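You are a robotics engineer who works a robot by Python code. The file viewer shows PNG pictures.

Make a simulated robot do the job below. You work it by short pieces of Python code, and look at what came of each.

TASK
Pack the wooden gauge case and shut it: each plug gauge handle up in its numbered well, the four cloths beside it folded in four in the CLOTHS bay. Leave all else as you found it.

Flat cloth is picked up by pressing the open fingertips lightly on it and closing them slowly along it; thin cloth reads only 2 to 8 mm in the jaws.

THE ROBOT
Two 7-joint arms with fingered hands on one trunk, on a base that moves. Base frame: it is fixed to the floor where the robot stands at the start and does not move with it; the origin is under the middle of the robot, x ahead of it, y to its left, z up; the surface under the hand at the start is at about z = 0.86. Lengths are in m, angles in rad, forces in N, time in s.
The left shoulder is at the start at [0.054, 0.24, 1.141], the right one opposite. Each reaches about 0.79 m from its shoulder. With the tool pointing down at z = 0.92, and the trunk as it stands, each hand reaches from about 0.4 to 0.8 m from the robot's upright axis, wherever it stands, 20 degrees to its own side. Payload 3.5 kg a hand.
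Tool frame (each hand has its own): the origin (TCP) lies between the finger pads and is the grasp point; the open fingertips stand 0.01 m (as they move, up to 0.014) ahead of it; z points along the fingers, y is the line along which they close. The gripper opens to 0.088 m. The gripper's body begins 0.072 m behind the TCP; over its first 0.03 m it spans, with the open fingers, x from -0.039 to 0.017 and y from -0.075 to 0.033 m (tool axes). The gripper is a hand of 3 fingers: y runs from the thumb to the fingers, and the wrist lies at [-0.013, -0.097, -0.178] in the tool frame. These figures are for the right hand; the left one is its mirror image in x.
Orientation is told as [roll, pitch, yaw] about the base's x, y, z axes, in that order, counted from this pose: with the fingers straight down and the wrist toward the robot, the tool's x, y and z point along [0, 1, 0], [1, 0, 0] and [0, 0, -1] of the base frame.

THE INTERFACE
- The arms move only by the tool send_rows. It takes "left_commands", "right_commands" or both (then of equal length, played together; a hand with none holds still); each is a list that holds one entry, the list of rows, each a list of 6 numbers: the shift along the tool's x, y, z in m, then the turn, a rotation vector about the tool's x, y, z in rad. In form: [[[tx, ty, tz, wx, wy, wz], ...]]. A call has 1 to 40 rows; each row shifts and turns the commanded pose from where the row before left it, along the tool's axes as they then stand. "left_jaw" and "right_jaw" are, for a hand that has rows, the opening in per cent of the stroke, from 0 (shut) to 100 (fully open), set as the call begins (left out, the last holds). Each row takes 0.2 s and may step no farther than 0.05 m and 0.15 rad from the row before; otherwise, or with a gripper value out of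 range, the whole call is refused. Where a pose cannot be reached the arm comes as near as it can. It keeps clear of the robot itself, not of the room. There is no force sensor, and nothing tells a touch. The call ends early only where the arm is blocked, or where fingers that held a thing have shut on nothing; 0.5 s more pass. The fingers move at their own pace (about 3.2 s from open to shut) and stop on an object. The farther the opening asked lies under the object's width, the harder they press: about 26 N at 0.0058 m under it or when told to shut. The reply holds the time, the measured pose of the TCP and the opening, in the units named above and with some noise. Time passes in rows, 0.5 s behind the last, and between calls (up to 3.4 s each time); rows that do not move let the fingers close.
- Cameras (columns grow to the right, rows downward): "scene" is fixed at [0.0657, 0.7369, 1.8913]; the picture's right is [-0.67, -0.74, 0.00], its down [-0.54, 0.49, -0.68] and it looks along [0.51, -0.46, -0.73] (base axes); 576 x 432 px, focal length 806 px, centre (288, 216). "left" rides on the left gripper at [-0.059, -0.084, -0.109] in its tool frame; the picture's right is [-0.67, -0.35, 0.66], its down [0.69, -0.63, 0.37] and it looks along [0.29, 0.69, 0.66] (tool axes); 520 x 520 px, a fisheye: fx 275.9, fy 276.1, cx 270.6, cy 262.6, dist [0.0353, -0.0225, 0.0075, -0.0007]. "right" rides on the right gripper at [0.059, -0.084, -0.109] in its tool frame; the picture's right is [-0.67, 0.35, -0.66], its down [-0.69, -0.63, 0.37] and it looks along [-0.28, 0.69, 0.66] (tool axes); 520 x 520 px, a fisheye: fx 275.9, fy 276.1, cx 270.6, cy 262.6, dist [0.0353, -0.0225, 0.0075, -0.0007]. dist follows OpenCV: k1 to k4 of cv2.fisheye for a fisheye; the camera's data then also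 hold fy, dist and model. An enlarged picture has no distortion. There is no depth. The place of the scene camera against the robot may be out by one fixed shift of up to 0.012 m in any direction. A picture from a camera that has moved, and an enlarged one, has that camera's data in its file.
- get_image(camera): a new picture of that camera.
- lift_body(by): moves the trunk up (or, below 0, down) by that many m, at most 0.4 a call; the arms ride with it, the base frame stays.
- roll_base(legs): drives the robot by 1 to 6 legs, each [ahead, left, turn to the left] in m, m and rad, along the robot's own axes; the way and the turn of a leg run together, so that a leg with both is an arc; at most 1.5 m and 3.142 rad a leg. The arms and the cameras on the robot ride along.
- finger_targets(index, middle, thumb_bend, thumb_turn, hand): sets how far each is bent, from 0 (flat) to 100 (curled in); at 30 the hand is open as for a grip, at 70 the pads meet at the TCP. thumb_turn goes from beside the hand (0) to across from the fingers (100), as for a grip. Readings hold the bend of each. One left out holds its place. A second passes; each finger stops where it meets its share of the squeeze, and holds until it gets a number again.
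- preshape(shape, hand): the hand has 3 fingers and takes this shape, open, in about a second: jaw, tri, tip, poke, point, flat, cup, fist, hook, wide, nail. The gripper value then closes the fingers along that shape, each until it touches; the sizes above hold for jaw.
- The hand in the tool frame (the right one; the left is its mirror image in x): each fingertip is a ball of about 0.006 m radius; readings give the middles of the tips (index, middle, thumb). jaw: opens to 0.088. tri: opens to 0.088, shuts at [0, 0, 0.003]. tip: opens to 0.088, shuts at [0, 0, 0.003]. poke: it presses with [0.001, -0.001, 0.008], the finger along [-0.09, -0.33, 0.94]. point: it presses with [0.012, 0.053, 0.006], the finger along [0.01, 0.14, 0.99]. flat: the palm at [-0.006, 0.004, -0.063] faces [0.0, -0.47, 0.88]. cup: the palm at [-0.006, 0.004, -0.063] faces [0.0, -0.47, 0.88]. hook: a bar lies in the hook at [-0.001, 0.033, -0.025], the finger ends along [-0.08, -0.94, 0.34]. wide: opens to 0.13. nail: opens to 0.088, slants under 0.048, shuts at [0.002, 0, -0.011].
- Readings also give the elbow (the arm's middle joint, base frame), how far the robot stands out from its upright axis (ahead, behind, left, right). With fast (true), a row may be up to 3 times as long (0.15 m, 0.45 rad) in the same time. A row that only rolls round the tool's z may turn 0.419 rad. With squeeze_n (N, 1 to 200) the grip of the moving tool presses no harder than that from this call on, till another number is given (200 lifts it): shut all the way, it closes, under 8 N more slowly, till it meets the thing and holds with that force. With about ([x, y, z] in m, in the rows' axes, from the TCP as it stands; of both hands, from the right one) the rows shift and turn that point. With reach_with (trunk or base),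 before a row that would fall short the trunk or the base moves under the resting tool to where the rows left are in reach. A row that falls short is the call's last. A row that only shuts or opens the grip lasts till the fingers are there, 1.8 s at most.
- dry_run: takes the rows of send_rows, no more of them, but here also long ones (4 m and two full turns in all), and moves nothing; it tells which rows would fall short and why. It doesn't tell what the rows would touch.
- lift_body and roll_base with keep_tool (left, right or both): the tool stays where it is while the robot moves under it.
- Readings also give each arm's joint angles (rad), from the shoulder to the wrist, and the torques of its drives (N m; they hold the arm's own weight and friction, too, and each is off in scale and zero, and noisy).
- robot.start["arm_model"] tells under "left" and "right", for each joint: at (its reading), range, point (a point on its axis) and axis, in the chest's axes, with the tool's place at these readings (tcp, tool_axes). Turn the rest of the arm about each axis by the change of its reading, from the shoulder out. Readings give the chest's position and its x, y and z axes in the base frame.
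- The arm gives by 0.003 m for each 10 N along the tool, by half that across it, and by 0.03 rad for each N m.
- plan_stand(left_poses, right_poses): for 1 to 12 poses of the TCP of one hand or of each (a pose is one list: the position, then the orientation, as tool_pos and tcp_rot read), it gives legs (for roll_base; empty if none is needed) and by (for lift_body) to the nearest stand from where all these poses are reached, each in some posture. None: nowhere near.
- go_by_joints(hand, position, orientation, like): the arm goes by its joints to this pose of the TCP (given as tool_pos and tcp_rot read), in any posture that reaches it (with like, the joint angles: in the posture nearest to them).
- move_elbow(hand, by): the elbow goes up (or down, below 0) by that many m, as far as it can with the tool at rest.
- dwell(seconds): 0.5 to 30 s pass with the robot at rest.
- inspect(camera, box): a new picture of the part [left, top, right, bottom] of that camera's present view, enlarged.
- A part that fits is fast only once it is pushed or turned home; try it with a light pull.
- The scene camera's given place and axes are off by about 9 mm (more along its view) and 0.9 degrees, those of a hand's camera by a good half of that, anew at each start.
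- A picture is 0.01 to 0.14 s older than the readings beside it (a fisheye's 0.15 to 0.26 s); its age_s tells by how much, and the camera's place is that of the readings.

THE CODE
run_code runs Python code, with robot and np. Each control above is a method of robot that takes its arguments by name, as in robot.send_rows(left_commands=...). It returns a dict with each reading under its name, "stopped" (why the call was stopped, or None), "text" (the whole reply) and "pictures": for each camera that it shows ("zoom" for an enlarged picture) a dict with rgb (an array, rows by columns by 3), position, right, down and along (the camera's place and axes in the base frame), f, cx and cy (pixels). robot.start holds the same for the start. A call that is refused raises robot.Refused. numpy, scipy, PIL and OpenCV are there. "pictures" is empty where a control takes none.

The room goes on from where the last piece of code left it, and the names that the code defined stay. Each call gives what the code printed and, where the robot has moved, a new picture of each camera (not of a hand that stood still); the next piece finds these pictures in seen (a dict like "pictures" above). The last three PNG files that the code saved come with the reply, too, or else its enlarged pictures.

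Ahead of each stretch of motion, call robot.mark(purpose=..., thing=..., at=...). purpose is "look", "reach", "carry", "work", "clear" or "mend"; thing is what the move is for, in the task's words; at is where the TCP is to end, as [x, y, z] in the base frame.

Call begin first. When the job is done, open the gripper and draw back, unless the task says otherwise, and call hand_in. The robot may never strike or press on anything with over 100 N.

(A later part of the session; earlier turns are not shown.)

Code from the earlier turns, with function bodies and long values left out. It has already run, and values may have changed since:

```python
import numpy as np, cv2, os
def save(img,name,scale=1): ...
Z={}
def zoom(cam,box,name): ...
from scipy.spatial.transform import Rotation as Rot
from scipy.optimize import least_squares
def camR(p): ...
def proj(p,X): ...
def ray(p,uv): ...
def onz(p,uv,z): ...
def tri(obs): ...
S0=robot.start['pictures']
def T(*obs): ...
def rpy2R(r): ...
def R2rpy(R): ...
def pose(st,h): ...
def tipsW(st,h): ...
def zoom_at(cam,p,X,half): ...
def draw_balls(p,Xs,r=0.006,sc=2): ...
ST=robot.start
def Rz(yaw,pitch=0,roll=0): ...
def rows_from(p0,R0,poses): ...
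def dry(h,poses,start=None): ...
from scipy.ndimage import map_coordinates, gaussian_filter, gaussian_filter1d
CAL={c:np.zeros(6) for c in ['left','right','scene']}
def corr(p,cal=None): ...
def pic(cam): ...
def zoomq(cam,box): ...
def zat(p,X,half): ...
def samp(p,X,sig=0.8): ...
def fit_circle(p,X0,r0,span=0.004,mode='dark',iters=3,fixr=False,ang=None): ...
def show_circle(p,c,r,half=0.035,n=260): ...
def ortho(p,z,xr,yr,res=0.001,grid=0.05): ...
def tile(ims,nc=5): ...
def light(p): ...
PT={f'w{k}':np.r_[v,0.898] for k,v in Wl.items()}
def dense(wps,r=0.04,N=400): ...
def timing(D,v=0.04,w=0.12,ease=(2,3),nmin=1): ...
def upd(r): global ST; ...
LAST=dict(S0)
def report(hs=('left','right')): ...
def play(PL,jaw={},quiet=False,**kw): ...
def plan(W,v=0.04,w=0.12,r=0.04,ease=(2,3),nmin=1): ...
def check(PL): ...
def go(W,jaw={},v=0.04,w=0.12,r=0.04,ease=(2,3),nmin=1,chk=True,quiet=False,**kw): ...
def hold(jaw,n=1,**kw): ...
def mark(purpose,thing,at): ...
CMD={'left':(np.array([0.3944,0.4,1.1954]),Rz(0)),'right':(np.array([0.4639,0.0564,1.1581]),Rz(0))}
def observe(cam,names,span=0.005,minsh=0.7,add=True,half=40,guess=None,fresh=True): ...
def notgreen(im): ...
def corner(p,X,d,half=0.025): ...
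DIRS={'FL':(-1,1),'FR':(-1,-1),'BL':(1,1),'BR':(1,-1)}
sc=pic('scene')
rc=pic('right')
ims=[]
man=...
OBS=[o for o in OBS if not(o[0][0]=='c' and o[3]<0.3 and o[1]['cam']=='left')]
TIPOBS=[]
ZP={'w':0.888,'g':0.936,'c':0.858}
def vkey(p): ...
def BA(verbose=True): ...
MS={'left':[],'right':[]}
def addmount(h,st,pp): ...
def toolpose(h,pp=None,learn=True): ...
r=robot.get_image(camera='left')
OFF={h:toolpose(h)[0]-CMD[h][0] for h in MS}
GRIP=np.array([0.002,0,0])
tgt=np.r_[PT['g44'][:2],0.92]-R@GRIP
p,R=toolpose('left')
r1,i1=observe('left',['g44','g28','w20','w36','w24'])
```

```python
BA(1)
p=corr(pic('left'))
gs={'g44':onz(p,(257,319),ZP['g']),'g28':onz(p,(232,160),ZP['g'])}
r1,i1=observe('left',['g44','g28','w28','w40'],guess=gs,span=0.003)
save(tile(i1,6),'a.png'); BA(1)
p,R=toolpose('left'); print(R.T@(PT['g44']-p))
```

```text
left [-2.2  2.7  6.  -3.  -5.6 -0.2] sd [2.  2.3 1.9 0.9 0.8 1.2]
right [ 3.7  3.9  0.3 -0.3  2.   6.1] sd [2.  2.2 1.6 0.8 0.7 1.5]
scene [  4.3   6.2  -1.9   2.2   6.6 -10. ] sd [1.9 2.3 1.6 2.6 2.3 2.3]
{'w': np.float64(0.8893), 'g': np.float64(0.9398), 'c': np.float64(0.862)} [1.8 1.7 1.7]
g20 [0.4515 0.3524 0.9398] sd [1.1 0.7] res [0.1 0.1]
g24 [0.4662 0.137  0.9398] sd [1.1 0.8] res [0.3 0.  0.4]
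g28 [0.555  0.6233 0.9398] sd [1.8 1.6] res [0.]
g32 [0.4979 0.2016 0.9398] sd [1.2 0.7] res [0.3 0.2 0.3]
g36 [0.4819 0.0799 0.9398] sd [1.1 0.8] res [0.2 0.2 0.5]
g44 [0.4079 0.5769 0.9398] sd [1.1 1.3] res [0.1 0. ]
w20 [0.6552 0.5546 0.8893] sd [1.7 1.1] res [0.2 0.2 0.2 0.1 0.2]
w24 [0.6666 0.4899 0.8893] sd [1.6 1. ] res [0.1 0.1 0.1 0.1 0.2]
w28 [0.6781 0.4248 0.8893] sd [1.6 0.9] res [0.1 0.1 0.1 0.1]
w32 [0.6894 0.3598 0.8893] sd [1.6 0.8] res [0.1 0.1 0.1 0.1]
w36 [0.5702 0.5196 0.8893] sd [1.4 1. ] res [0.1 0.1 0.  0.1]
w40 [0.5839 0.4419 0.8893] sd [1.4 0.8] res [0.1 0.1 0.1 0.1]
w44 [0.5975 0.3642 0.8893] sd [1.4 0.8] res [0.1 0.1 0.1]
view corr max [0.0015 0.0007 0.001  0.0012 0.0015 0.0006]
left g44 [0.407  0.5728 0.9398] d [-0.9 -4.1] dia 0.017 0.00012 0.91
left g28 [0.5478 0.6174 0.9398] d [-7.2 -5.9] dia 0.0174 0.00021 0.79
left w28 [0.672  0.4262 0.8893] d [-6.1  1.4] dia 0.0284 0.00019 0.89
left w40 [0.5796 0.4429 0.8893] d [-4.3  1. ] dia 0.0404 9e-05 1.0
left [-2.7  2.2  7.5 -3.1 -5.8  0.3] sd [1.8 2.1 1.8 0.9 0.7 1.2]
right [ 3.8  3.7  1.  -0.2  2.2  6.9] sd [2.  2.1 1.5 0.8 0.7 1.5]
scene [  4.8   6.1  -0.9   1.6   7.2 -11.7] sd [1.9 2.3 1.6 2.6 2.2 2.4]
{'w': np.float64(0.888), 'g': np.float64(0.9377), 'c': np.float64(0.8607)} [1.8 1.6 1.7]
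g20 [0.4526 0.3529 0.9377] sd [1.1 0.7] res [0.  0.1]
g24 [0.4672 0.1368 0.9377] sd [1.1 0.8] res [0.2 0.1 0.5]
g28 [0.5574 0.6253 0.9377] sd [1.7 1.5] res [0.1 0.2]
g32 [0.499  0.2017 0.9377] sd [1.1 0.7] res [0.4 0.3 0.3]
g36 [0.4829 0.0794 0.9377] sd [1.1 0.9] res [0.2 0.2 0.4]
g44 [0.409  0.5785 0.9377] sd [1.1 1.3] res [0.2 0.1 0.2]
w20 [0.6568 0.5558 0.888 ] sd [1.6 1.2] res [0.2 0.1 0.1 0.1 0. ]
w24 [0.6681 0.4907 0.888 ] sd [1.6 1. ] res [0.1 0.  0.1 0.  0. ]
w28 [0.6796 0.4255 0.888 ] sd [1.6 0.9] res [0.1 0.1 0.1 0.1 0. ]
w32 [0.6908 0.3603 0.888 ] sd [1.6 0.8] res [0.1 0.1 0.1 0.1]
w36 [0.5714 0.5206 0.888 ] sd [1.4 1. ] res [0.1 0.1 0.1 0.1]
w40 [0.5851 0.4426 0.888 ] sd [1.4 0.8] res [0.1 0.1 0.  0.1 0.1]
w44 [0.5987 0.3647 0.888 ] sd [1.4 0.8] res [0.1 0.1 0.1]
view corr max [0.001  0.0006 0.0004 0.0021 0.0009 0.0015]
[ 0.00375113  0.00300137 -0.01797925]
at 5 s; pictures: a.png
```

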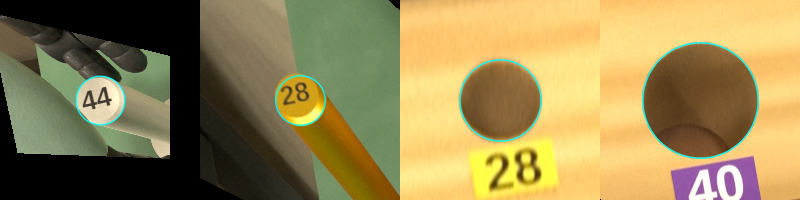

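```python
from collections import Counter
print(Counter([vkey(o[1]) for o in OBS]))
for o in OBS:
    if o[1]['cam']=='left' and o[0] in('w20','w40','g44','w28'):
        q=corr(o[1]); print(o[0],o[1]['position'],o[1]['along'],o[1]['age_s'],((onz(q,o[2],PT[o[0]][2])-PT[o[0]])*1000).round(1))
r1,i1=observe('left',['g44','g28','w20','w24','w36','w28','w40'],span=0.003,add=False)
```

```text
Counter({('scene', np.float64(0.066), np.float64(0.737), np.float64(1.891)): 19, ('right', np.float64(0.382), np.float64(0.114), np.float64(1.267)): 18, ('left', np.float64(0.312), np.float64(0.341), np.float64(1.305)): 12, ('right', np.float64(0.411), np.float64(-0.218), np.float64(1.21)): 9, ('left', np.float64(0.364), np.float64(0.483), np.float64(1.112)): 8, ('left', np.float64(0.369), np.float64(0.48), np.float64(1.03)): 7})
w20 [0.3118 0.3411 1.305 ] [ 0.6945  0.2856 -0.6603] 0.185 [ 0.5  0.6 -0. ]
w28 [0.3118 0.3411 1.305 ] [ 0.6945  0.2856 -0.6603] 0.185 [ 0.8  0.6 -0. ]
w40 [0.3118 0.3411 1.305 ] [ 0.6945  0.2856 -0.6603] 0.185 [0.6 0.7 0. ]
g44 [0.3118 0.3411 1.305 ] [ 0.6945  0.2856 -0.6603] 0.185 [0.3 1.  0. ]
w20 [0.3639 0.483  1.1118] [ 0.443   0.6049 -0.6616] 0.202 [ 1.9 -0.3  0. ]
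w28 [0.3639 0.483  1.1118] [ 0.443   0.6049 -0.6616] 0.202 [ 2.3 -1.1  0. ]
w40 [0.3639 0.483  1.1118] [ 0.443   0.6049 -0.6616] 0.202 [ 1.6 -1.1  0. ]
g44 [0.3639 0.483  1.1118] [ 0.443   0.6049 -0.6616] 0.202 [0.5 0.1 0. ]
w20 [0.369  0.4801 1.0295] [ 0.4431  0.6051 -0.6614] 0.214 [-5.7 -1.7  0. ]
g44 [0.369  0.4801 1.0295] [ 0.4431  0.6051 -0.6614] 0.214 [-1.1 -3.4  0. ]
w28 [0.369  0.4801 1.0295] [ 0.4431  0.6051 -0.6614] 0.214 [-6.1  0.8  0. ]
w40 [0.369  0.4801 1.0295] [ 0.4431  0.6051 -0.6614] 0.214 [-4.3  0.5  0. ]
left g44 [0.408  0.5751 0.9377] d [-1.1 -3.4] dia 0.0173 0.00015 0.94
left g28 [0.5534 0.6219 0.9377] d [-4.  -3.4] dia 0.0154 0.00013 0.92
left w20 [0.6511 0.554  0.888 ] d [-5.6 -1.7] dia 0.0209 0.00012 1.0
left w24 [0.6622 0.4902 0.888 ] d [-5.9 -0.4] dia 0.0248 0.00013 1.0
left w36 [0.5674 0.5195 0.888 ] d [-4.  -1.1] dia 0.0366 9e-05 1.0
left w28 [0.6733 0.4263 0.888 ] d [-6.3  0.8] dia 0.0285 0.00018 0.97
left w40 [0.5808 0.4431 0.888 ] d [-4.3  0.5] dia 0.0406 0.0001 1.0
at 5 s; pictures: 121_zoom.png, 122_zoom.png, 123_zoom.png
```

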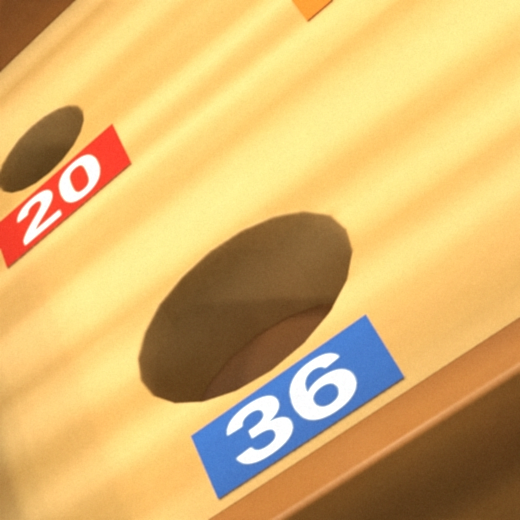

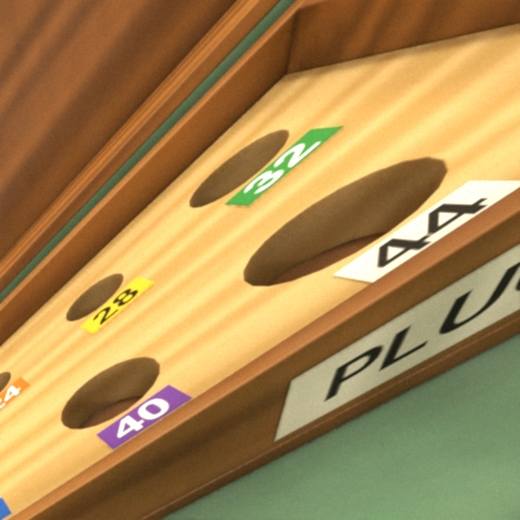

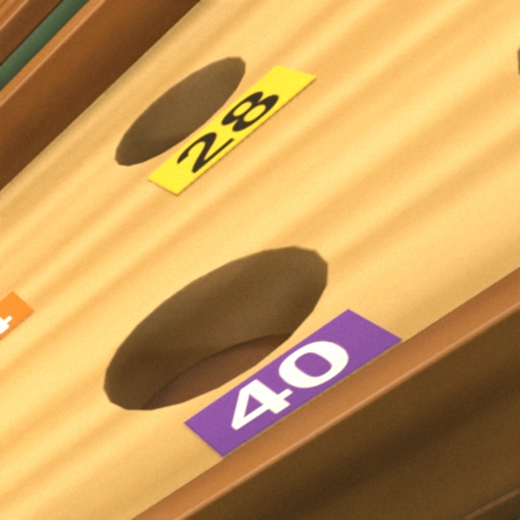

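```python
upd(robot.dwell(seconds=0.5)); report(['left'])
p=pic('left'); print(p['position'],p['along'],p['age_s'])
r1,i1=observe('left',['g44','g28','w20','w24','w36','w28','w40'],span=0.003,add=False)
save(tile(i1,7),'a.png')
```

```text
left pos [0.4084 0.5738 0.9201] rpy [0.    0.003 0.55 ] err mm [-0.3  0.   0.1] rot err [-0.002  0.003  0.   ] open 0.042 elbow [0.047, 0.51, 1.004]
t 5.6 stopped None
[0.3689 0.48   1.0297] [ 0.4431  0.6052 -0.6613] 0.193
left g44 [0.4094 0.5794 0.9377] d [0.3 0.9] dia 0.0181 0.00013 0.72
left g28 [0.559  0.6266 0.9377] d [1.7 1.3] dia 0.0185 0.0002 0.81
left w20 [0.6588 0.5562 0.888 ] d [2.  0.5] dia 0.0214 0.00013 1.0
left w24 [0.6702 0.4907 0.888 ] d [2.1 0. ] dia 0.0255 0.00013 1.0
left w36 [0.5728 0.5209 0.888 ] d [1.4 0.3] dia 0.0376 0.0001 1.0
left w28 [0.6816 0.425  0.888 ] d [ 2.  -0.5] dia 0.0293 0.0002 0.92
left w40 [0.5865 0.4423 0.888 ] d [ 1.4 -0.3] dia 0.0417 0.0001 1.0
at 6 s; pictures: scene, a.png
```

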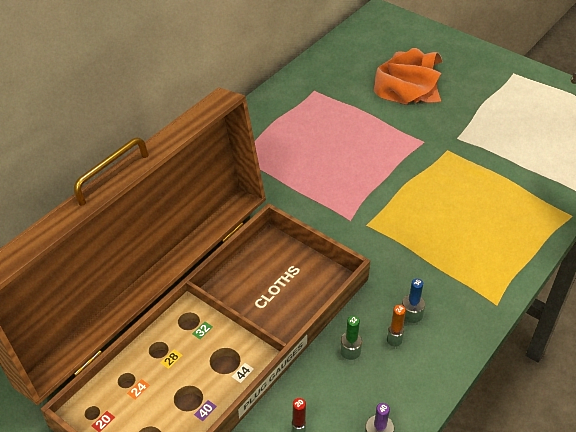

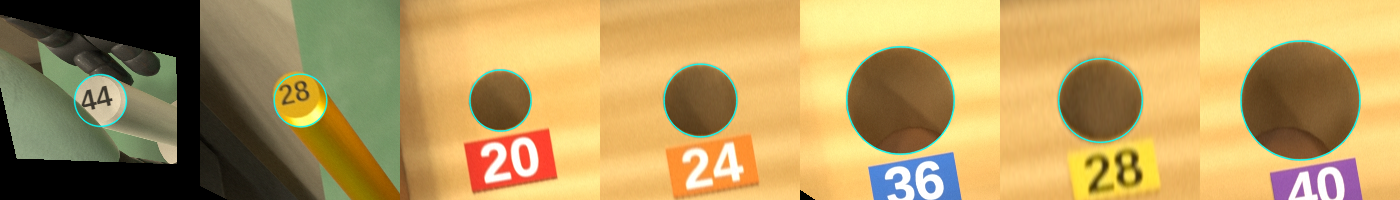

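```python
OBS=[o for o in OBS if vkey(o[1])!=('left',0.369,0.48,1.03)]
LOOSE={('right',0.411,-0.218,1.21):8,('left',0.364,0.483,1.112):8}
r1,i1=observe('left',['g44','g28','w20','w24','w36','w28','w40'],span=0.003)
def BA(verbose=True):
    names=sorted({o[0] for o in OBS}); views=sorted({vkey(o[1]) for o in OBS if o[1]['cam']!='scene'})
    cams=['left','right','scene']; kinds=sorted({n[0] for n in names})
    x0=np.r_[np.concatenate([CAL[c] for c in cams]),[ZP[k] for k in kinds],np.concatenate([PT[n][:2] for n in names]),np.zeros(6*len(views))]
    nk=len(kinds); o1=18+nk; o2=o1+2*len(names)
    pre=[]; vs=np.concatenate([np.array([.001]*3+[.0004]*3)*LOOSE.get(v,1) for v in views])
    for n,p,uv,w in OBS:
        Rc=camR(p).T;U,_,Vt=np.linalg.svd(Rc);Rc=U@Vt
        q=dict(p);q['right'],q['down'],q['along']=np.eye(3); pre.append((names.index(n),kinds.index(n[0]),cams.index(p['cam']),views.index(vkey(p)) if p['cam']!='scene' else -1,p['position'],Rc,ray(q,uv),w))
    ni,ki,ci,vi,Pc,Rc,dc,W=[np.array(a) for a in zip(*pre)]
    def res(x,full=False):
        cal=x[:18].reshape(3,6)[ci]; vv=np.vstack([x[o2:].reshape(-1,6),np.zeros(6)])[vi]
        X=np.c_[x[o1:o2].reshape(-1,2)[ni],x[18:o1][ki]]
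        d=np.einsum('nij,nj->ni',Rc,Rot.from_rotvec(cal[:,:3]+vv[:,:3]).apply(dc)); o=Pc+np.einsum('nij,nj->ni',Rc,cal[:,3:]+vv[:,3:])
        e=np.cross(X-o,d); D=np.linalg.norm(X-o,axis=1)
        if full: return np.linalg.norm(e,axis=1)
        out=[(e*(W/np.where(ci==2,0.0003,0.00008+0.0003*D))[:,None]).ravel()]
        for Xt,p,uv,s in TIPOBS:
            q=corr(p,x[6*cams.index(p['cam']):][:6]); out.append(np.cross(Xt-q['position'],ray(q,uv))/s)
        out+= [x[:12]/np.tile([.006]*3+[.003]*3,2),x[12:18]/np.array([.01]*3+[.009]*3),x[o2:]/vs]
        return np.concatenate(out)
    o=least_squares(res,x0,x_scale=0.001,loss='soft_l1',f_scale=2.0); x=o.x
    for i,c in enumerate(cams): CAL[c]=x[6*i:6*i+6].copy()
    for i,k in enumerate(kinds): ZP[k]=x[18+i]
    for i,n in enumerate(names): PT[n]=np.r_[x[o1+2*i:o1+2*i+2],ZP[n[0]]]
    sd=np.sqrt(np.diag(np.linalg.pinv(o.jac.T@o.jac))); e=res(x,True)
    if verbose:
        for i,c in enumerate(cams): print(c,(CAL[c]*1000).round(1),'sd',(sd[6*i:6*i+6]*1000).round(1))
        print({k:round(float(v),4) for k,v in ZP.items()},(sd[18:o1]*1000).round(1))
        for i,n in enumerate(names):
            if n[0]!='c' or verbose>1: print(n,PT[n].round(4),'sd',(sd[o1+2*i:o1+2*i+2]*1000).round(1),'res max',(e[ni==i]*1000).max().round(1))
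        for v,c in zip(views,x[o2:].reshape(-1,6)): print(v[0],np.array(v[1:]),(c*1000).round(1))
BA(1)
p,R=toolpose('left'); print(R.T@(PT['g44']-p))
```

```text
left g44 [0.4094 0.5794 0.9377] d [0.4 0.9] dia 0.0181 0.00015 0.73
left g28 [0.559  0.6266 0.9377] d [1.6 1.3] dia 0.0184 0.0002 0.8
left w20 [0.6588 0.5563 0.888 ] d [2.  0.5] dia 0.0214 0.00014 1.0
left w24 [0.6702 0.4907 0.888 ] d [2.  0.1] dia 0.0254 0.00014 1.0
left w36 [0.5728 0.5209 0.888 ] d [1.4 0.3] dia 0.0376 0.0001 1.0
left w28 [0.6816 0.425  0.888 ] d [ 2.  -0.5] dia 0.0292 0.00021 0.94
left w40 [0.5865 0.4423 0.888 ] d [ 1.4 -0.3] dia 0.0416 0.00011 1.0
left [-2.1  2.6  7.2 -3.1 -5.5 -0.6] sd [1.6 1.9 2.  0.8 0.7 1. ]
right [ 3.6  3.5  1.2 -0.3  2.   5.3] sd [2.3 2.  1.8 0.8 0.7 1.3]
scene [  5.2   6.8  -1.    1.6   7.6 -10.2] sd [1.8 2.6 1.6 2.9 2.1 1.9]
{'w': 0.8903, 'g': 0.9398, 'c': 0.8619} [1.8 1.3 1.4]
g20 [0.4516 0.3528 0.9398] sd [0.9 0.7] res max 0.1
g24 [0.4661 0.1374 0.9398] sd [1.  0.7] res max 0.5
g28 [0.5559 0.6241 0.9398] sd [1.5 1.3] res max 0.1
g32 [0.4979 0.202  0.9398] sd [1.  0.7] res max 0.4
g36 [0.4818 0.0802 0.9398] sd [1.1 0.8] res max 0.4
g44 [0.4083 0.5776 0.9398] sd [1.  1.1] res max 0.2
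w20 [0.6552 0.5549 0.8903] sd [1.4 1. ] res max 0.2
w24 [0.6665 0.49   0.8903] sd [1.3 0.9] res max 0.1
w28 [0.6779 0.4251 0.8903] sd [1.3 0.8] res max 0.1
w32 [0.6891 0.3601 0.8903] sd [1.3 0.8] res max 0.2
w36 [0.5701 0.5199 0.8903] sd [1.2 0.8] res max 0.1
w40 [0.5837 0.4422 0.8903] sd [1.1 0.7] res max 0.1
w44 [0.5972 0.3645 0.8903] sd [1.2 0.7] res max 0.1
left [0.312 0.341 1.305] [-0.1  0.2 -0.2  0.1 -0.   0.1]
left [0.364 0.483 1.112] [ 0.5 -0.8  0.3  0.   0.7  0.8]
left [0.369 0.48  1.03 ] [-0.  -0.2  0.4 -0.2 -0.  -0.1]
right [0.382 0.114 1.267] [ 0.   0.1  0.1 -0.   0.1  0.1]
right [ 0.411 -0.218  1.21 ] [-0.3  0.9 -0.8  0.7  0.1  0.5]
[ 0.00337407  0.00197151 -0.01986012]
at 6 s; pictures: 140_zoom.png, 141_zoom.png, 142_zoom.png
```

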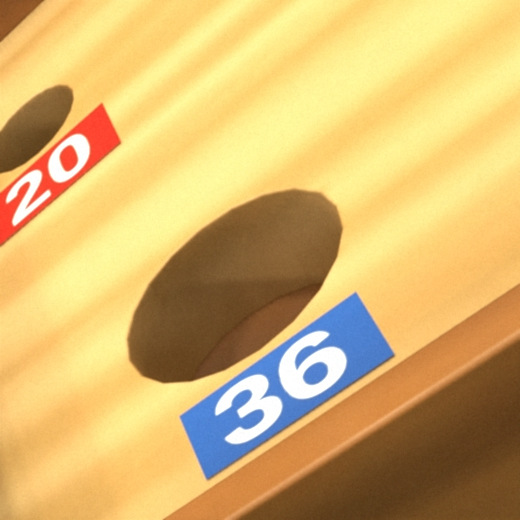

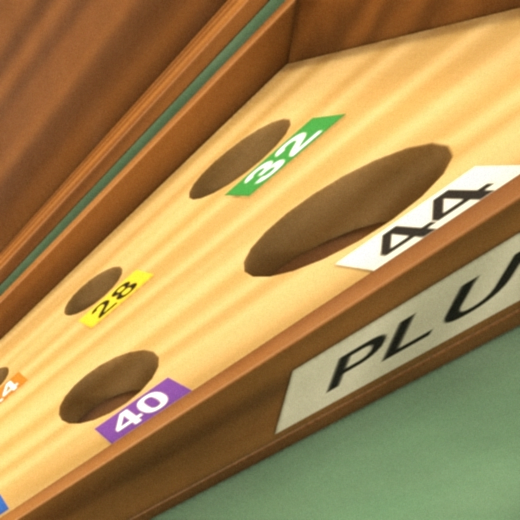

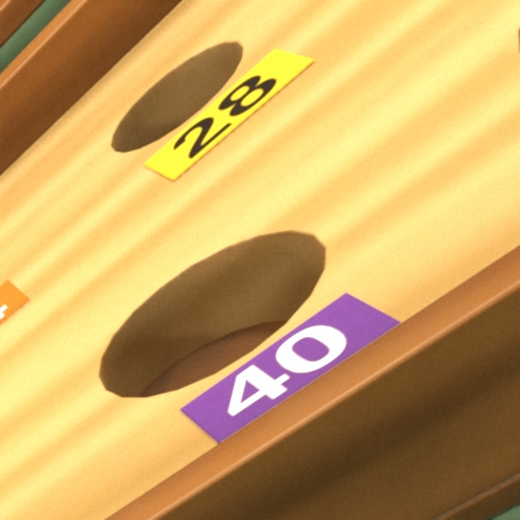

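```python
R=CMD['left'][1]; tgt=np.r_[PT['g44'][:2],0.92]-R@np.array([0.002,0.0005,0])
mark('reach','plug gauge 44',tgt)
play({'left':[(tgt,R)]*6},jaw={'left':0},squeeze_n=16)
print(ST['left_fingertips'],ST['left_bend'])
b=pic('left'); p,R=toolpose('left'); z=zat(b,p+[0,0,-0.02],70); save(z['rgb'],'a.png',2)
```

```text
left pos [0.4085 0.5756 0.9195] rpy [0.    0.003 0.55 ] err mm [-0.4 -0.1 -0.5] rot err [-0.002  0.003  0.   ] open 0.0132 elbow [0.048, 0.51, 1.004]
t 7.3 stopped None
[[-0.0053, 0.0133, 0.0031], [0.0091, 0.0132, 0.0034], [0.0, -0.0117, 0.0014]] [64.0, 63.0, 65.0, 100.0]
at 7 s; pictures: scene, left, a.png
```

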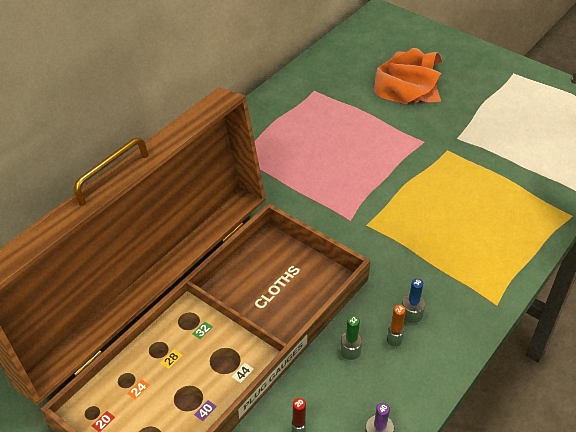

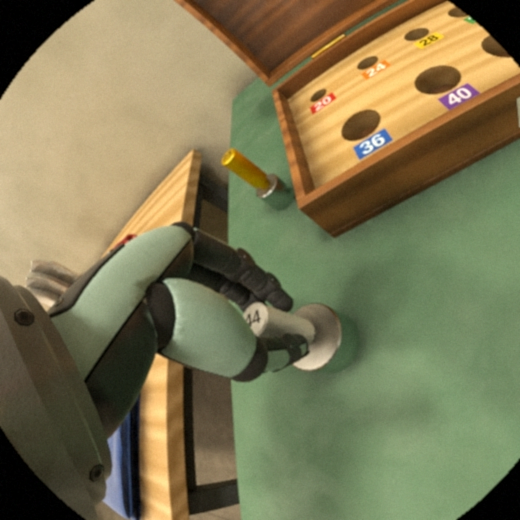

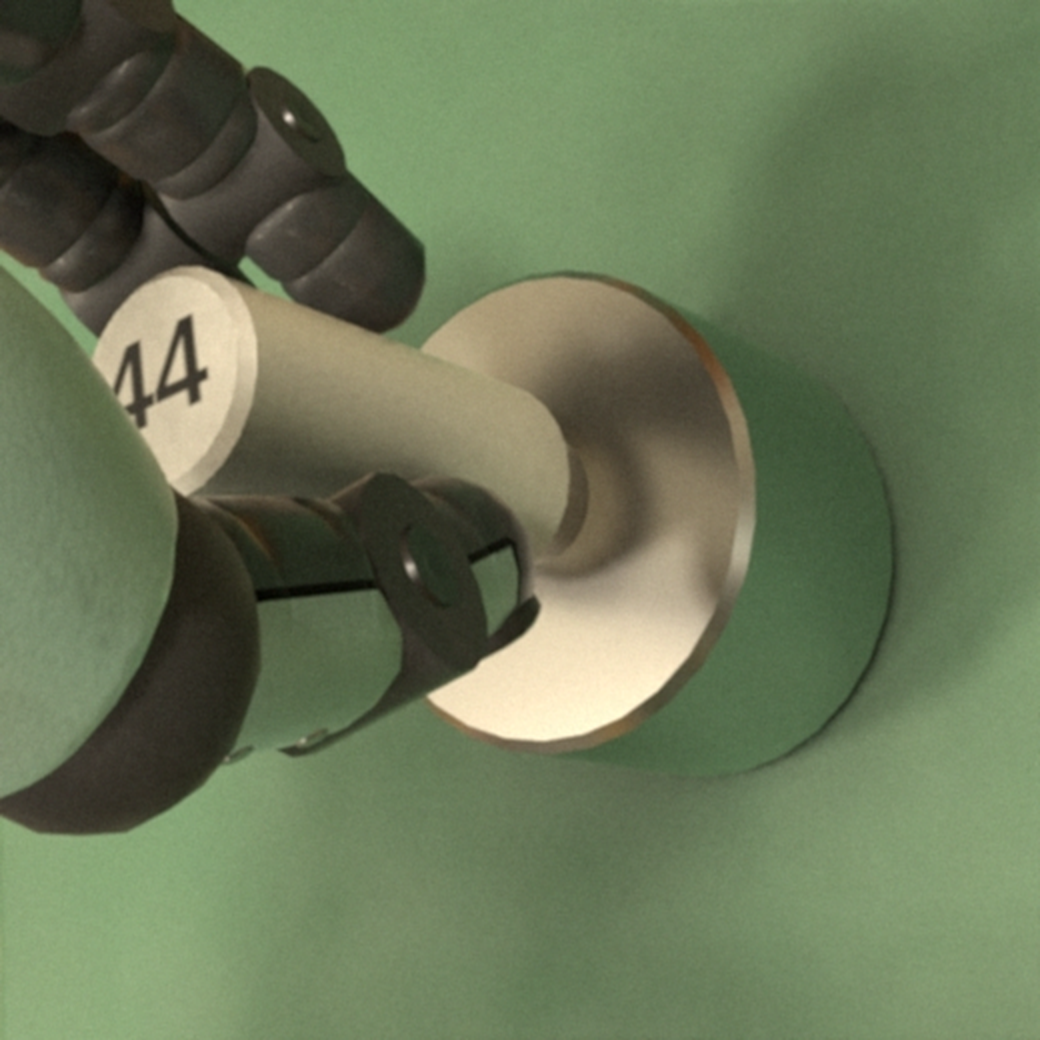

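```python
DIM=dict(H=0.08,h=0.026,rh=0.009,ch=0.001,chb=0.001)
def gauge_curves(x,k,cam,D=None):
    D=D or DIM
    c=x[:3]; Rg=Rot.from_rotvec([x[3],x[4],0]).as_matrix(); rp=k/2000
    v=Rg.T@(cam-c); a0=np.arctan2(v[1],v[0]); dist=np.hypot(v[0],v[1]); out=[]
    def circ(r,z,a,b,n): t=np.linspace(a0+a,a0+b,n); return np.c_[r*np.cos(t),r*np.sin(t),np.full(n,z)]
    def line(r,z0,z1,s,n):
        t=a0+s*np.arccos(r/dist); return np.c_[np.full(n,r*np.cos(t)),np.full(n,r*np.sin(t)),np.linspace(z0,z1,n)]
    out=[circ(D['rh']-D['ch'],D['H'],-np.pi,np.pi,40),circ(D['rh'],D['H']-D['ch'],-1.5,1.5,20),
         line(D['rh'],D['h']+0.008,D['H']-0.003,1,30),line(D['rh'],D['h']+0.008,D['H']-0.003,-1,30),
         circ(rp-D['ch'],D['h'],-2.0,2.0,50),circ(rp,D['h']-D['ch'],-1.5,1.5,40),
         circ(rp,D['chb'],-1.4,1.4,50),line(rp,0.003,D['h']-0.003,1,12),line(rp,0.003,D['h']-0.003,-1,12)]
    return [o@Rg.T+c for o in out]
def draw_curves(p,curves,sc=2,pts=None):
    im=cv2.resize(p['rgb'],None,fx=sc,fy=sc,interpolation=cv2.INTER_CUBIC)
    for c in curves:
        for u in proj(p,c)*sc-0.5: cv2.circle(im,tuple(int(t) for t in np.round(u*16)),16,(255,0,255),-1,cv2.LINE_AA,4)
    return im
def fit_model(p,fun,x0,sig,sched=(10,6,4,3,2,2),mask=None):
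    im=cv2.GaussianBlur(np.sqrt(p['rgb'].astype(np.float32))*16,(0,0),1.0); x=np.array(x0,float); x0=x.copy(); sig=np.array(sig)
    for s in sched:
        cs=fun(x); U=[proj(p,c) for c in cs]; Tn=[np.gradient(u,axis=0) for u in U]
        U=np.vstack(U); Tn=np.vstack(Tn); Tn/=np.linalg.norm(Tn,axis=1)[:,None]; N=np.c_[-Tn[:,1],Tn[:,0]]
        t=np.arange(-s-2,s+2.01,0.25); v=0
        for o in (-2,0,2):
            Q=U[:,None]+t[None,:,None]*N[:,None]+o*Tn[:,None]-0.5
            v=v+np.stack([map_coordinates(im[...,c],[Q[...,1],Q[...,0]],order=1,mode='nearest') for c in range(3)],-1)/3
        g=np.linalg.norm(np.gradient(v,0.25,axis=1),axis=-1); g2=g*np.exp(-0.5*(t/(s*1.0))**2); i=g2.argmax(1); m=g[np.arange(len(g)),i]
        H,W=im.shape[:2]; ok=(m>1.5)&(i>1)&(i<len(t)-2)&(U[:,0]>3)&(U[:,0]<W-3)&(U[:,1]>3)&(U[:,1]<H-3)
        if mask is not None: ok&=mask(np.vstack(cs))
        E=U+t[i][:,None]*N
        f=lambda x:np.r_[(((proj(p,np.vstack(fun(x)))-E)*N).sum(1))[ok]/max(0.7,s/4),(x-x0)/sig]
        o=least_squares(f,x,x_scale=sig,loss='cauchy'); x=o.x
    e=np.abs(f(x)[:ok.sum()])*max(0.7,s/4)
    return x,float((e<1).sum()/len(U))
zc=corr(z)
def fun(x): return gauge_curves(np.r_[x[:3],0,0],44,zc['position'],dict(H=x[3],h=x[4],rh=x[5],ch=x[6],chb=x[7]))
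c,r,rms,sh=fit_circle(zc,np.r_[PT['g44'][:2],0.888],0.021,0.006,mode='any'); print(c,r,sh)
for h0 in [0.026,0.028,0.03]:
    x,q=fit_model(zc,fun,[0.408,0.5776,0.86,0.08,h0,0.009,0.001,0.001],[.003,.003,.003,.003,.003,.0005,.0005,.001]); print(x.round(4),q)
save(draw_curves(zc,fun(x)),'a.png')
```

```text
[0.40782733 0.57844267 0.888     ] 0.021218979882733253 0.5777777777777777
[ 4.085e-01  5.794e-01  8.545e-01  8.180e-02  2.990e-02  8.900e-03
 -0.000e+00  4.000e-04] 0.7323943661971831
[ 4.085e-01  5.795e-01  8.544e-01  8.190e-02  2.990e-02  8.900e-03
 -0.000e+00  4.000e-04] 0.7288732394366197
[4.075e-01 5.776e-01 8.586e-01 8.090e-02 3.060e-02 9.000e-03 1.000e-03
 7.000e-04] 0.8767605633802817
at 7 s; pictures: a.png
```

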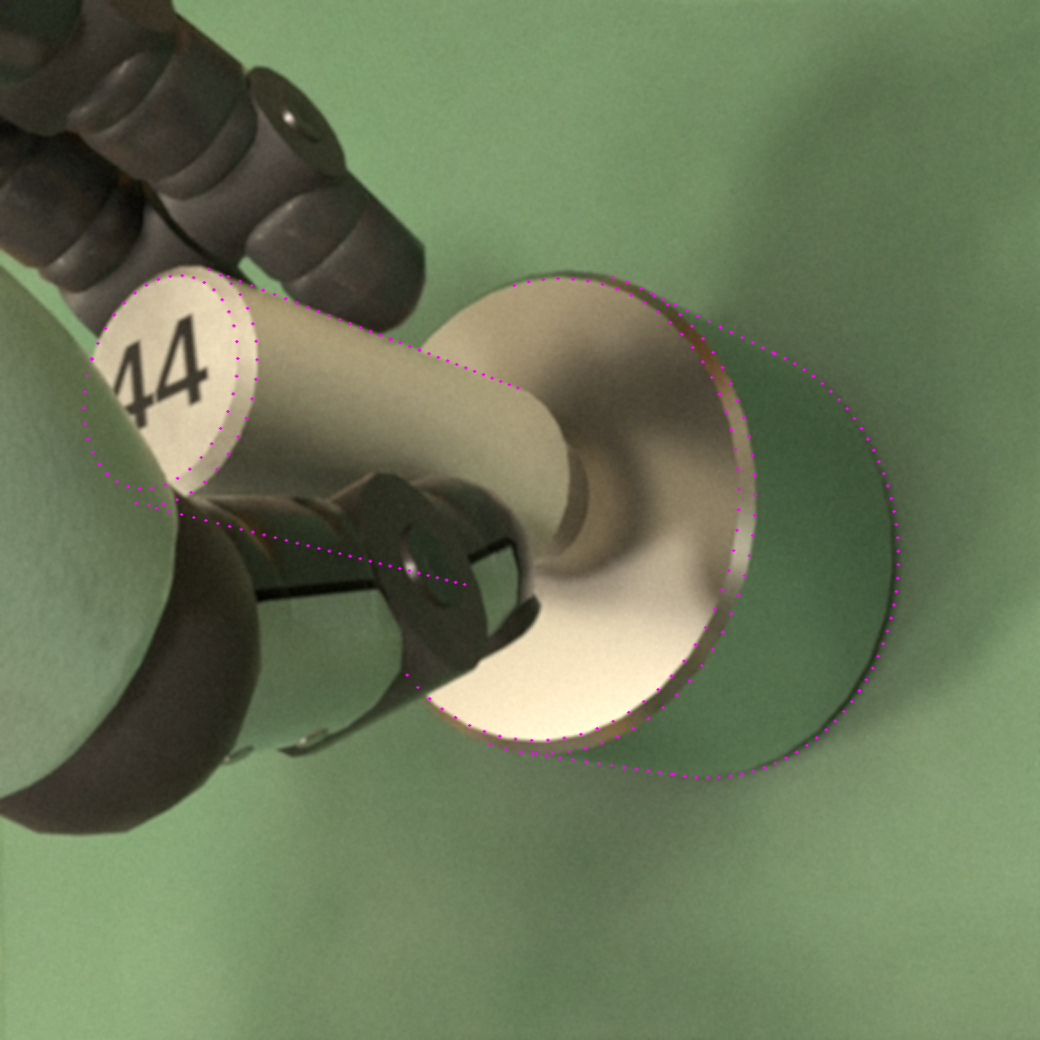

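```python
DIM=dict(H=0.08,h=0.030,rh=0.009,ch=0.001,chb=0.001)
def settle(PL,n=2): return {h:pl+[pl[-1]]*n for h,pl in PL.items()}
def go(W,jaw={},v=0.04,w=0.12,r=0.04,ease=(2,3),nmin=1,chk=True,quiet=False,rest=0,**kw):
    PL=plan(W,v,w,r,ease,nmin)
    if chk and not check(PL): raise RuntimeError('not in reach')
    return play(settle(PL,rest),jaw,quiet,**kw)
def held(k,x0=None,show=True):
    b=pic('left'); p,R=toolpose('left'); c0=p+R@INH if x0 is None else x0
    zc=corr(zat(b,c0+[0,0,0.036],62)); best=None
    for d in [(0,0),(0.002,0),(-0.002,0),(0,0.002),(0,-0.002)]:
        fun=lambda x:gauge_curves(x,k,zc['position'])
        x,q=fit_model(zc,fun,np.r_[c0+np.r_[d,0],-d[1]/0.06*-1,d[0]/0.06*-1],[.002,.002,.0007,.03,.03])
        if best is None or q>best[1]: best=(x,q)
    x,q=best
    print('gauge foot',x[:3].round(4),'tilt',x[3:].round(3),'q',round(q,2),'in tool',(R.T@(x[:3]-p)).round(4))
    return x,q,draw_curves(zc,fun(x),1.5)
p,R=toolpose('left'); INH=R.T@(np.array([0.4078,0.5776,0.8595])-p); print(INH)
def carry(k,yaw,zc=1.0,via=[]):
    p0,R0=CMD['left']; R=Rz(yaw); w=PT[f'w{k}']
    tgt=np.r_[w[:2],0.899]-R@INH
    mark('carry',f'plug gauge {k}',tgt-[0,0,0.03])
    return go({'left':[(np.r_[p0[:2],zc],R0,0.04)]+via+[(np.r_[tgt[:2],zc],R,0.03),(tgt,R)]},v=0.035,rest=2)
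carry(44,0.35)
x,q,im=held(44); save(im,'a.png')
r1,i1=observe('left',['w20','w24','w28','w32','w36','w40','w44'],span=0.003); save(tile(i1,7),'b.png')
```

```text
[0.00222813 0.00062953 0.05991827]
left pos [0.5976 0.3621 0.9587] rpy [0.004 0.003 0.351] err mm [ 0.2 -0.1 -0.2] rot err [0.003 0.004 0.001] open 0.0108 elbow [0.255, 0.452, 1.038]
t 10.6 stopped None
gauge foot [0.5956 0.3635 0.899 ] tilt [-0.036  0.024] q 0.83 in tool [ 0.0018 -0.0011  0.0598]
left w20 [0.6535 0.5539 0.8903] d [-1.7 -1. ] dia 0.0213 0.00024 0.48
left w24 [0.6684 0.4884 0.8903] d [ 1.9 -1.6] dia 0.0254 0.00022 0.44
left w28 [0.6781 0.4246 0.8903] d [ 0.3 -0.5] dia 0.029 7e-05 0.39
left w32 [0.6893 0.3599 0.8903] d [ 0.2 -0.2] dia 0.0334 7e-05 1.0
left w36 [0.5702 0.5189 0.8903] d [ 0.1 -1. ] dia 0.0371 9e-05 1.0
left w40 [0.5837 0.4416 0.8903] d [ 0.  -0.6] dia 0.0412 9e-05 0.6
left w44 [0.5974 0.3645 0.8903] d [ 0.2 -0.1] dia 0.0459 0.00012 0.5
at 11 s; pictures: scene, left, a.png, b.png
```

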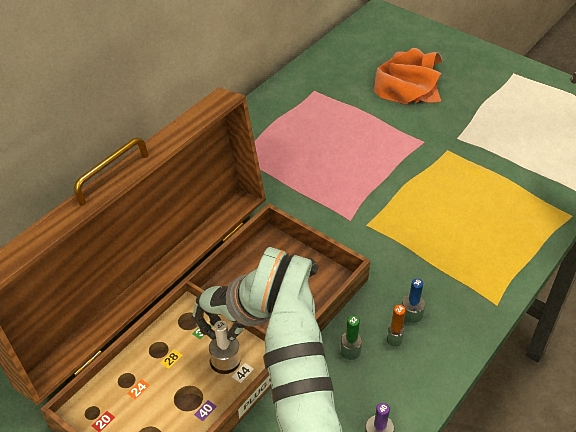

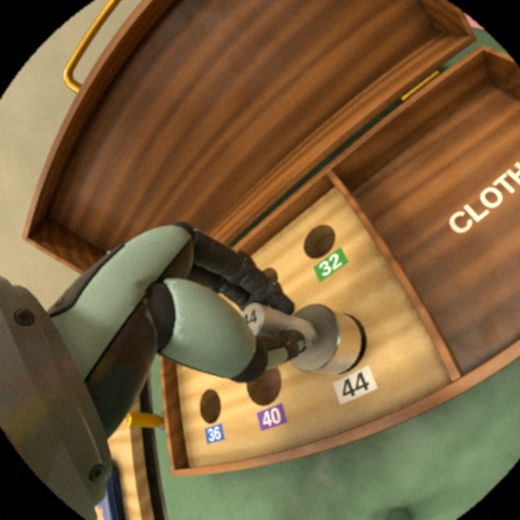

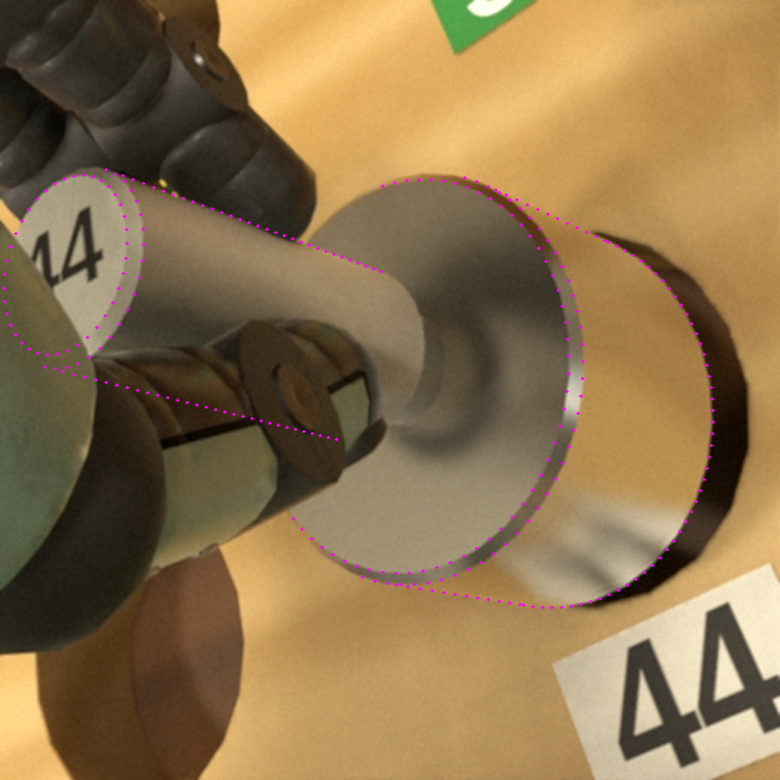

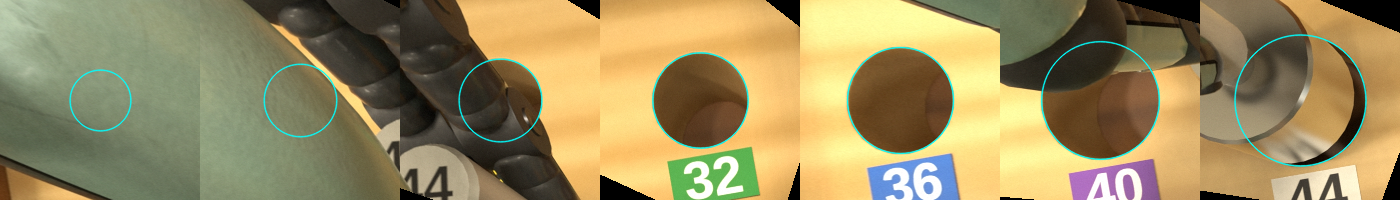

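```python
BA(0)
x44=x.copy()
sb=pic('scene'); zs=corr(zat(sb,x[:3]+[0,0,0.035],38))
fun=lambda x:gauge_curves(x,44,zs['position'])
xs,q=fit_model(zs,fun,x44,[.002,.002,.0005,.03,.03]); print(xs.round(4),q,PT['w44'])
save(draw_curves(zs,fun(xs),2),'a.png'); print(ST['left_fingertips'],ST['left_bend'])
x,q,im=held(44)
```

```text
[ 0.5958  0.364   0.8991 -0.0268  0.0272] 0.8943661971830986 [0.59759286 0.36458244 0.8898407 ]
[[-0.0044, 0.01, 0.0034], [0.0104, 0.012, 0.0021], [-0.0001, -0.0105, 0.0024]] [67.0, 64.0, 65.0, 100.0]
gauge foot [0.5958 0.3637 0.8989] tilt [-0.035  0.024] q 0.82 in tool [ 0.0019 -0.0009  0.0599]
at 11 s; pictures: a.png
```

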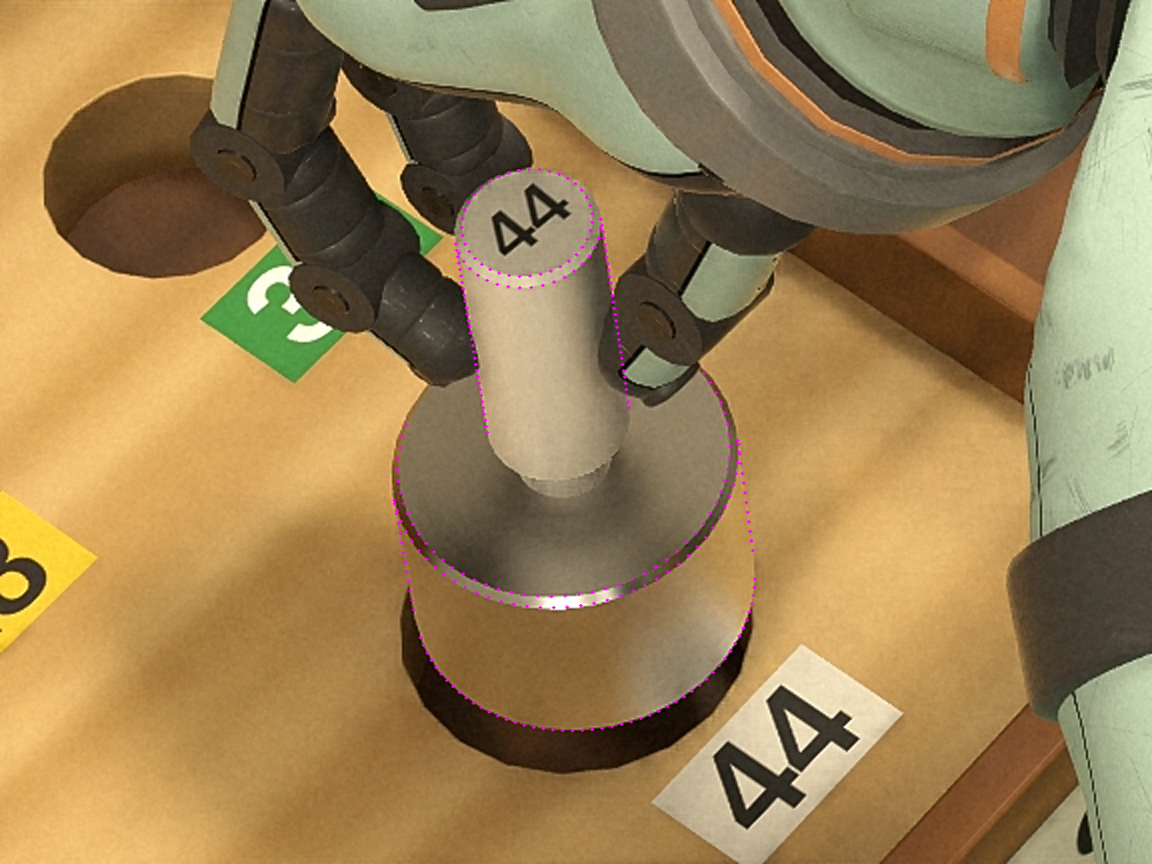

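```python
def insert(k,x,zend=0.869,w=None):
    p0,R0=CMD['left']; w=PT[f'w{k}'] if w is None else w
    dR=Rot.from_rotvec([-x[3],-x[4],0]).as_matrix(); R=dR@R0; arm=dR@(p0-x[:3])
    zs=[0.896,0.893,0.890,0.886,0.880,0.874,zend]
    pl=[(np.r_[w[:2],z]+arm,R) for z in zs]
    mark('carry',f'plug gauge {k}',pl[-1][0])
    return play({'left':pl+[pl[-1]]})
xm=(x+xs)/2
insert(44,xm)
p,R=toolpose('left')
sb=pic('scene'); c0=np.r_[PT['w44'][:2],0.869]; zs=corr(zat(sb,c0+[0,0,0.045],38))
def top_curves(x,k,cam): return gauge_curves(x,k,cam)[:6]
fun=lambda x:top_curves(x,44,zs['position'])
xs,q=fit_model(zs,fun,np.r_[c0,0,0],[.001,.001,.003,.03,.03]); print(xs.round(4),q,PT['w44'])
save(draw_curves(zs,fun(xs),1.5),'a.png'); print(ST['left_fingertips'],ST['left_bend'],ST['left_joint torques'])
```

```text
left pos [0.5985 0.3615 0.9285] rpy [ 0.024 -0.033  0.351] err mm [ 0.8  0.4 -0.3] rot err [0.003 0.003 0.001] open 0.0108 elbow [0.246, 0.45, 1.022]
t 12.5 stopped None
[0.5985 0.3644 0.8678 0.0047 0.0094] 0.919047619047619 [0.59759286 0.36458244 0.8898407 ]
[[-0.0044, 0.01, 0.0034], [0.0104, 0.012, 0.0021], [-0.0001, -0.0105, 0.0024]] [67.0, 64.0, 65.0, 100.0] [11.95, 8.82, 5.19, 2.84, -0.61, 0.23, 0.01]
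at 12 s; pictures: scene, left, a.png
```

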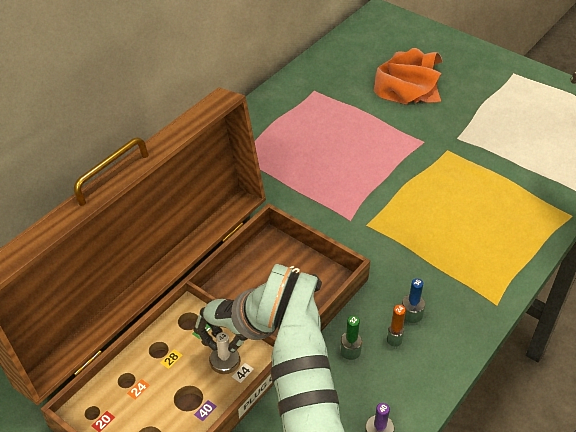

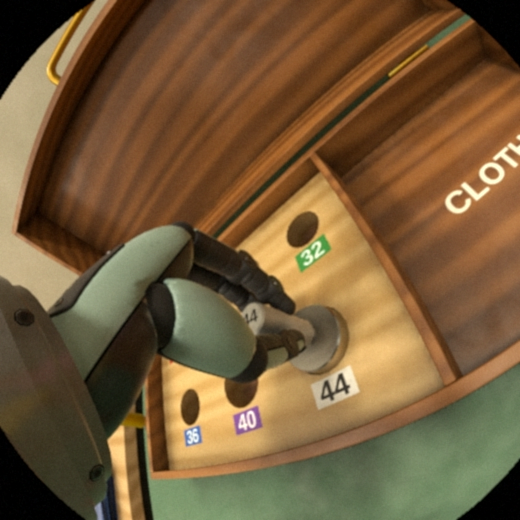

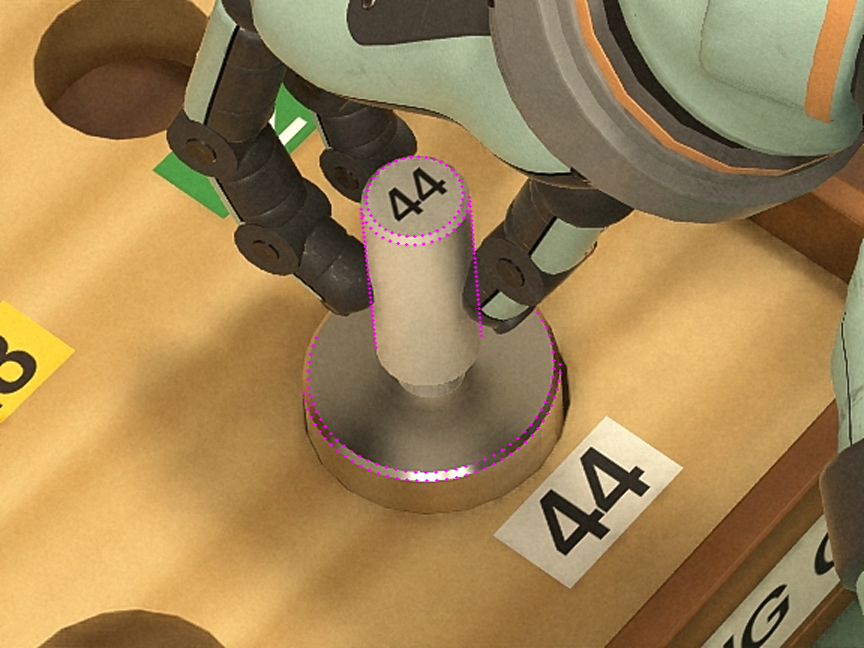

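```python
def release(k):
    mark('clear',f'plug gauge {k}',CMD['left'][0]+[0,0,0.06])
    hold({'left':45},1,quiet=True)
def reach_gauge(k,yaw,zc=0.995,via=[]):
    p0,R0=CMD['left']; R=Rz(yaw); tgt=np.r_[PT[f'g{k}'][:2],0.92]-R@np.array([0.002,0.0005,0])
    mark('reach',f'plug gauge {k}',tgt)
    go({'left':[(np.r_[p0[:2],zc],R0,0.03)]+via+[(np.r_[tgt[:2],zc],R,0.035),(tgt,R)]},v=0.04,rest=1,jaw={'left':48})
def seated(k):
    sb=pic('scene'); c0=np.r_[PT[f'w{k}'][:2],0.868]; zs=corr(zat(sb,c0+[0,0,0.045],38))
    fun=lambda x:top_curves(x,k,zs['position'])
    xs,q=fit_model(zs,fun,np.r_[c0,0,0],[.0007,.0007,.003,.03,.03]); print('seated',k,xs.round(4),round(q,2),PT[f'w{k}'].round(4))
    return draw_curves(zs,fun(xs),1)
release(44); print(ST['left_opening'],ST['t'])
assert ST['left_opening']>0.03
reach_gauge(32,0.0)
im1=seated(44)
x,q,im=held(32,np.r_[PT['g32'][:2],0.8595]); print(PT['g32'])
save(tile([im1,im]),'a.png')
```

```text
0.0379 13.9
left pos [0.499  0.2003 0.9191] rpy [0.002 0.002 0.003] err mm [ 1.4  0.3 -0.9] rot err [0.002 0.002 0.003] open 0.0418 elbow [0.245, 0.431, 0.994]
t 17.3 stopped None
seated 44 [ 5.976e-01  3.647e-01  8.682e-01 -8.000e-04 -1.000e-04] 0.89 [0.5976 0.3646 0.8898]
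gauge foot [0.4992 0.2035 0.8586] tilt [-0.007  0.01 ] q 0.83 in tool [0.0026 0.0003 0.0604]
[0.49808688 0.20200613 0.93954143]
at 17 s; pictures: scene, left, a.png
```

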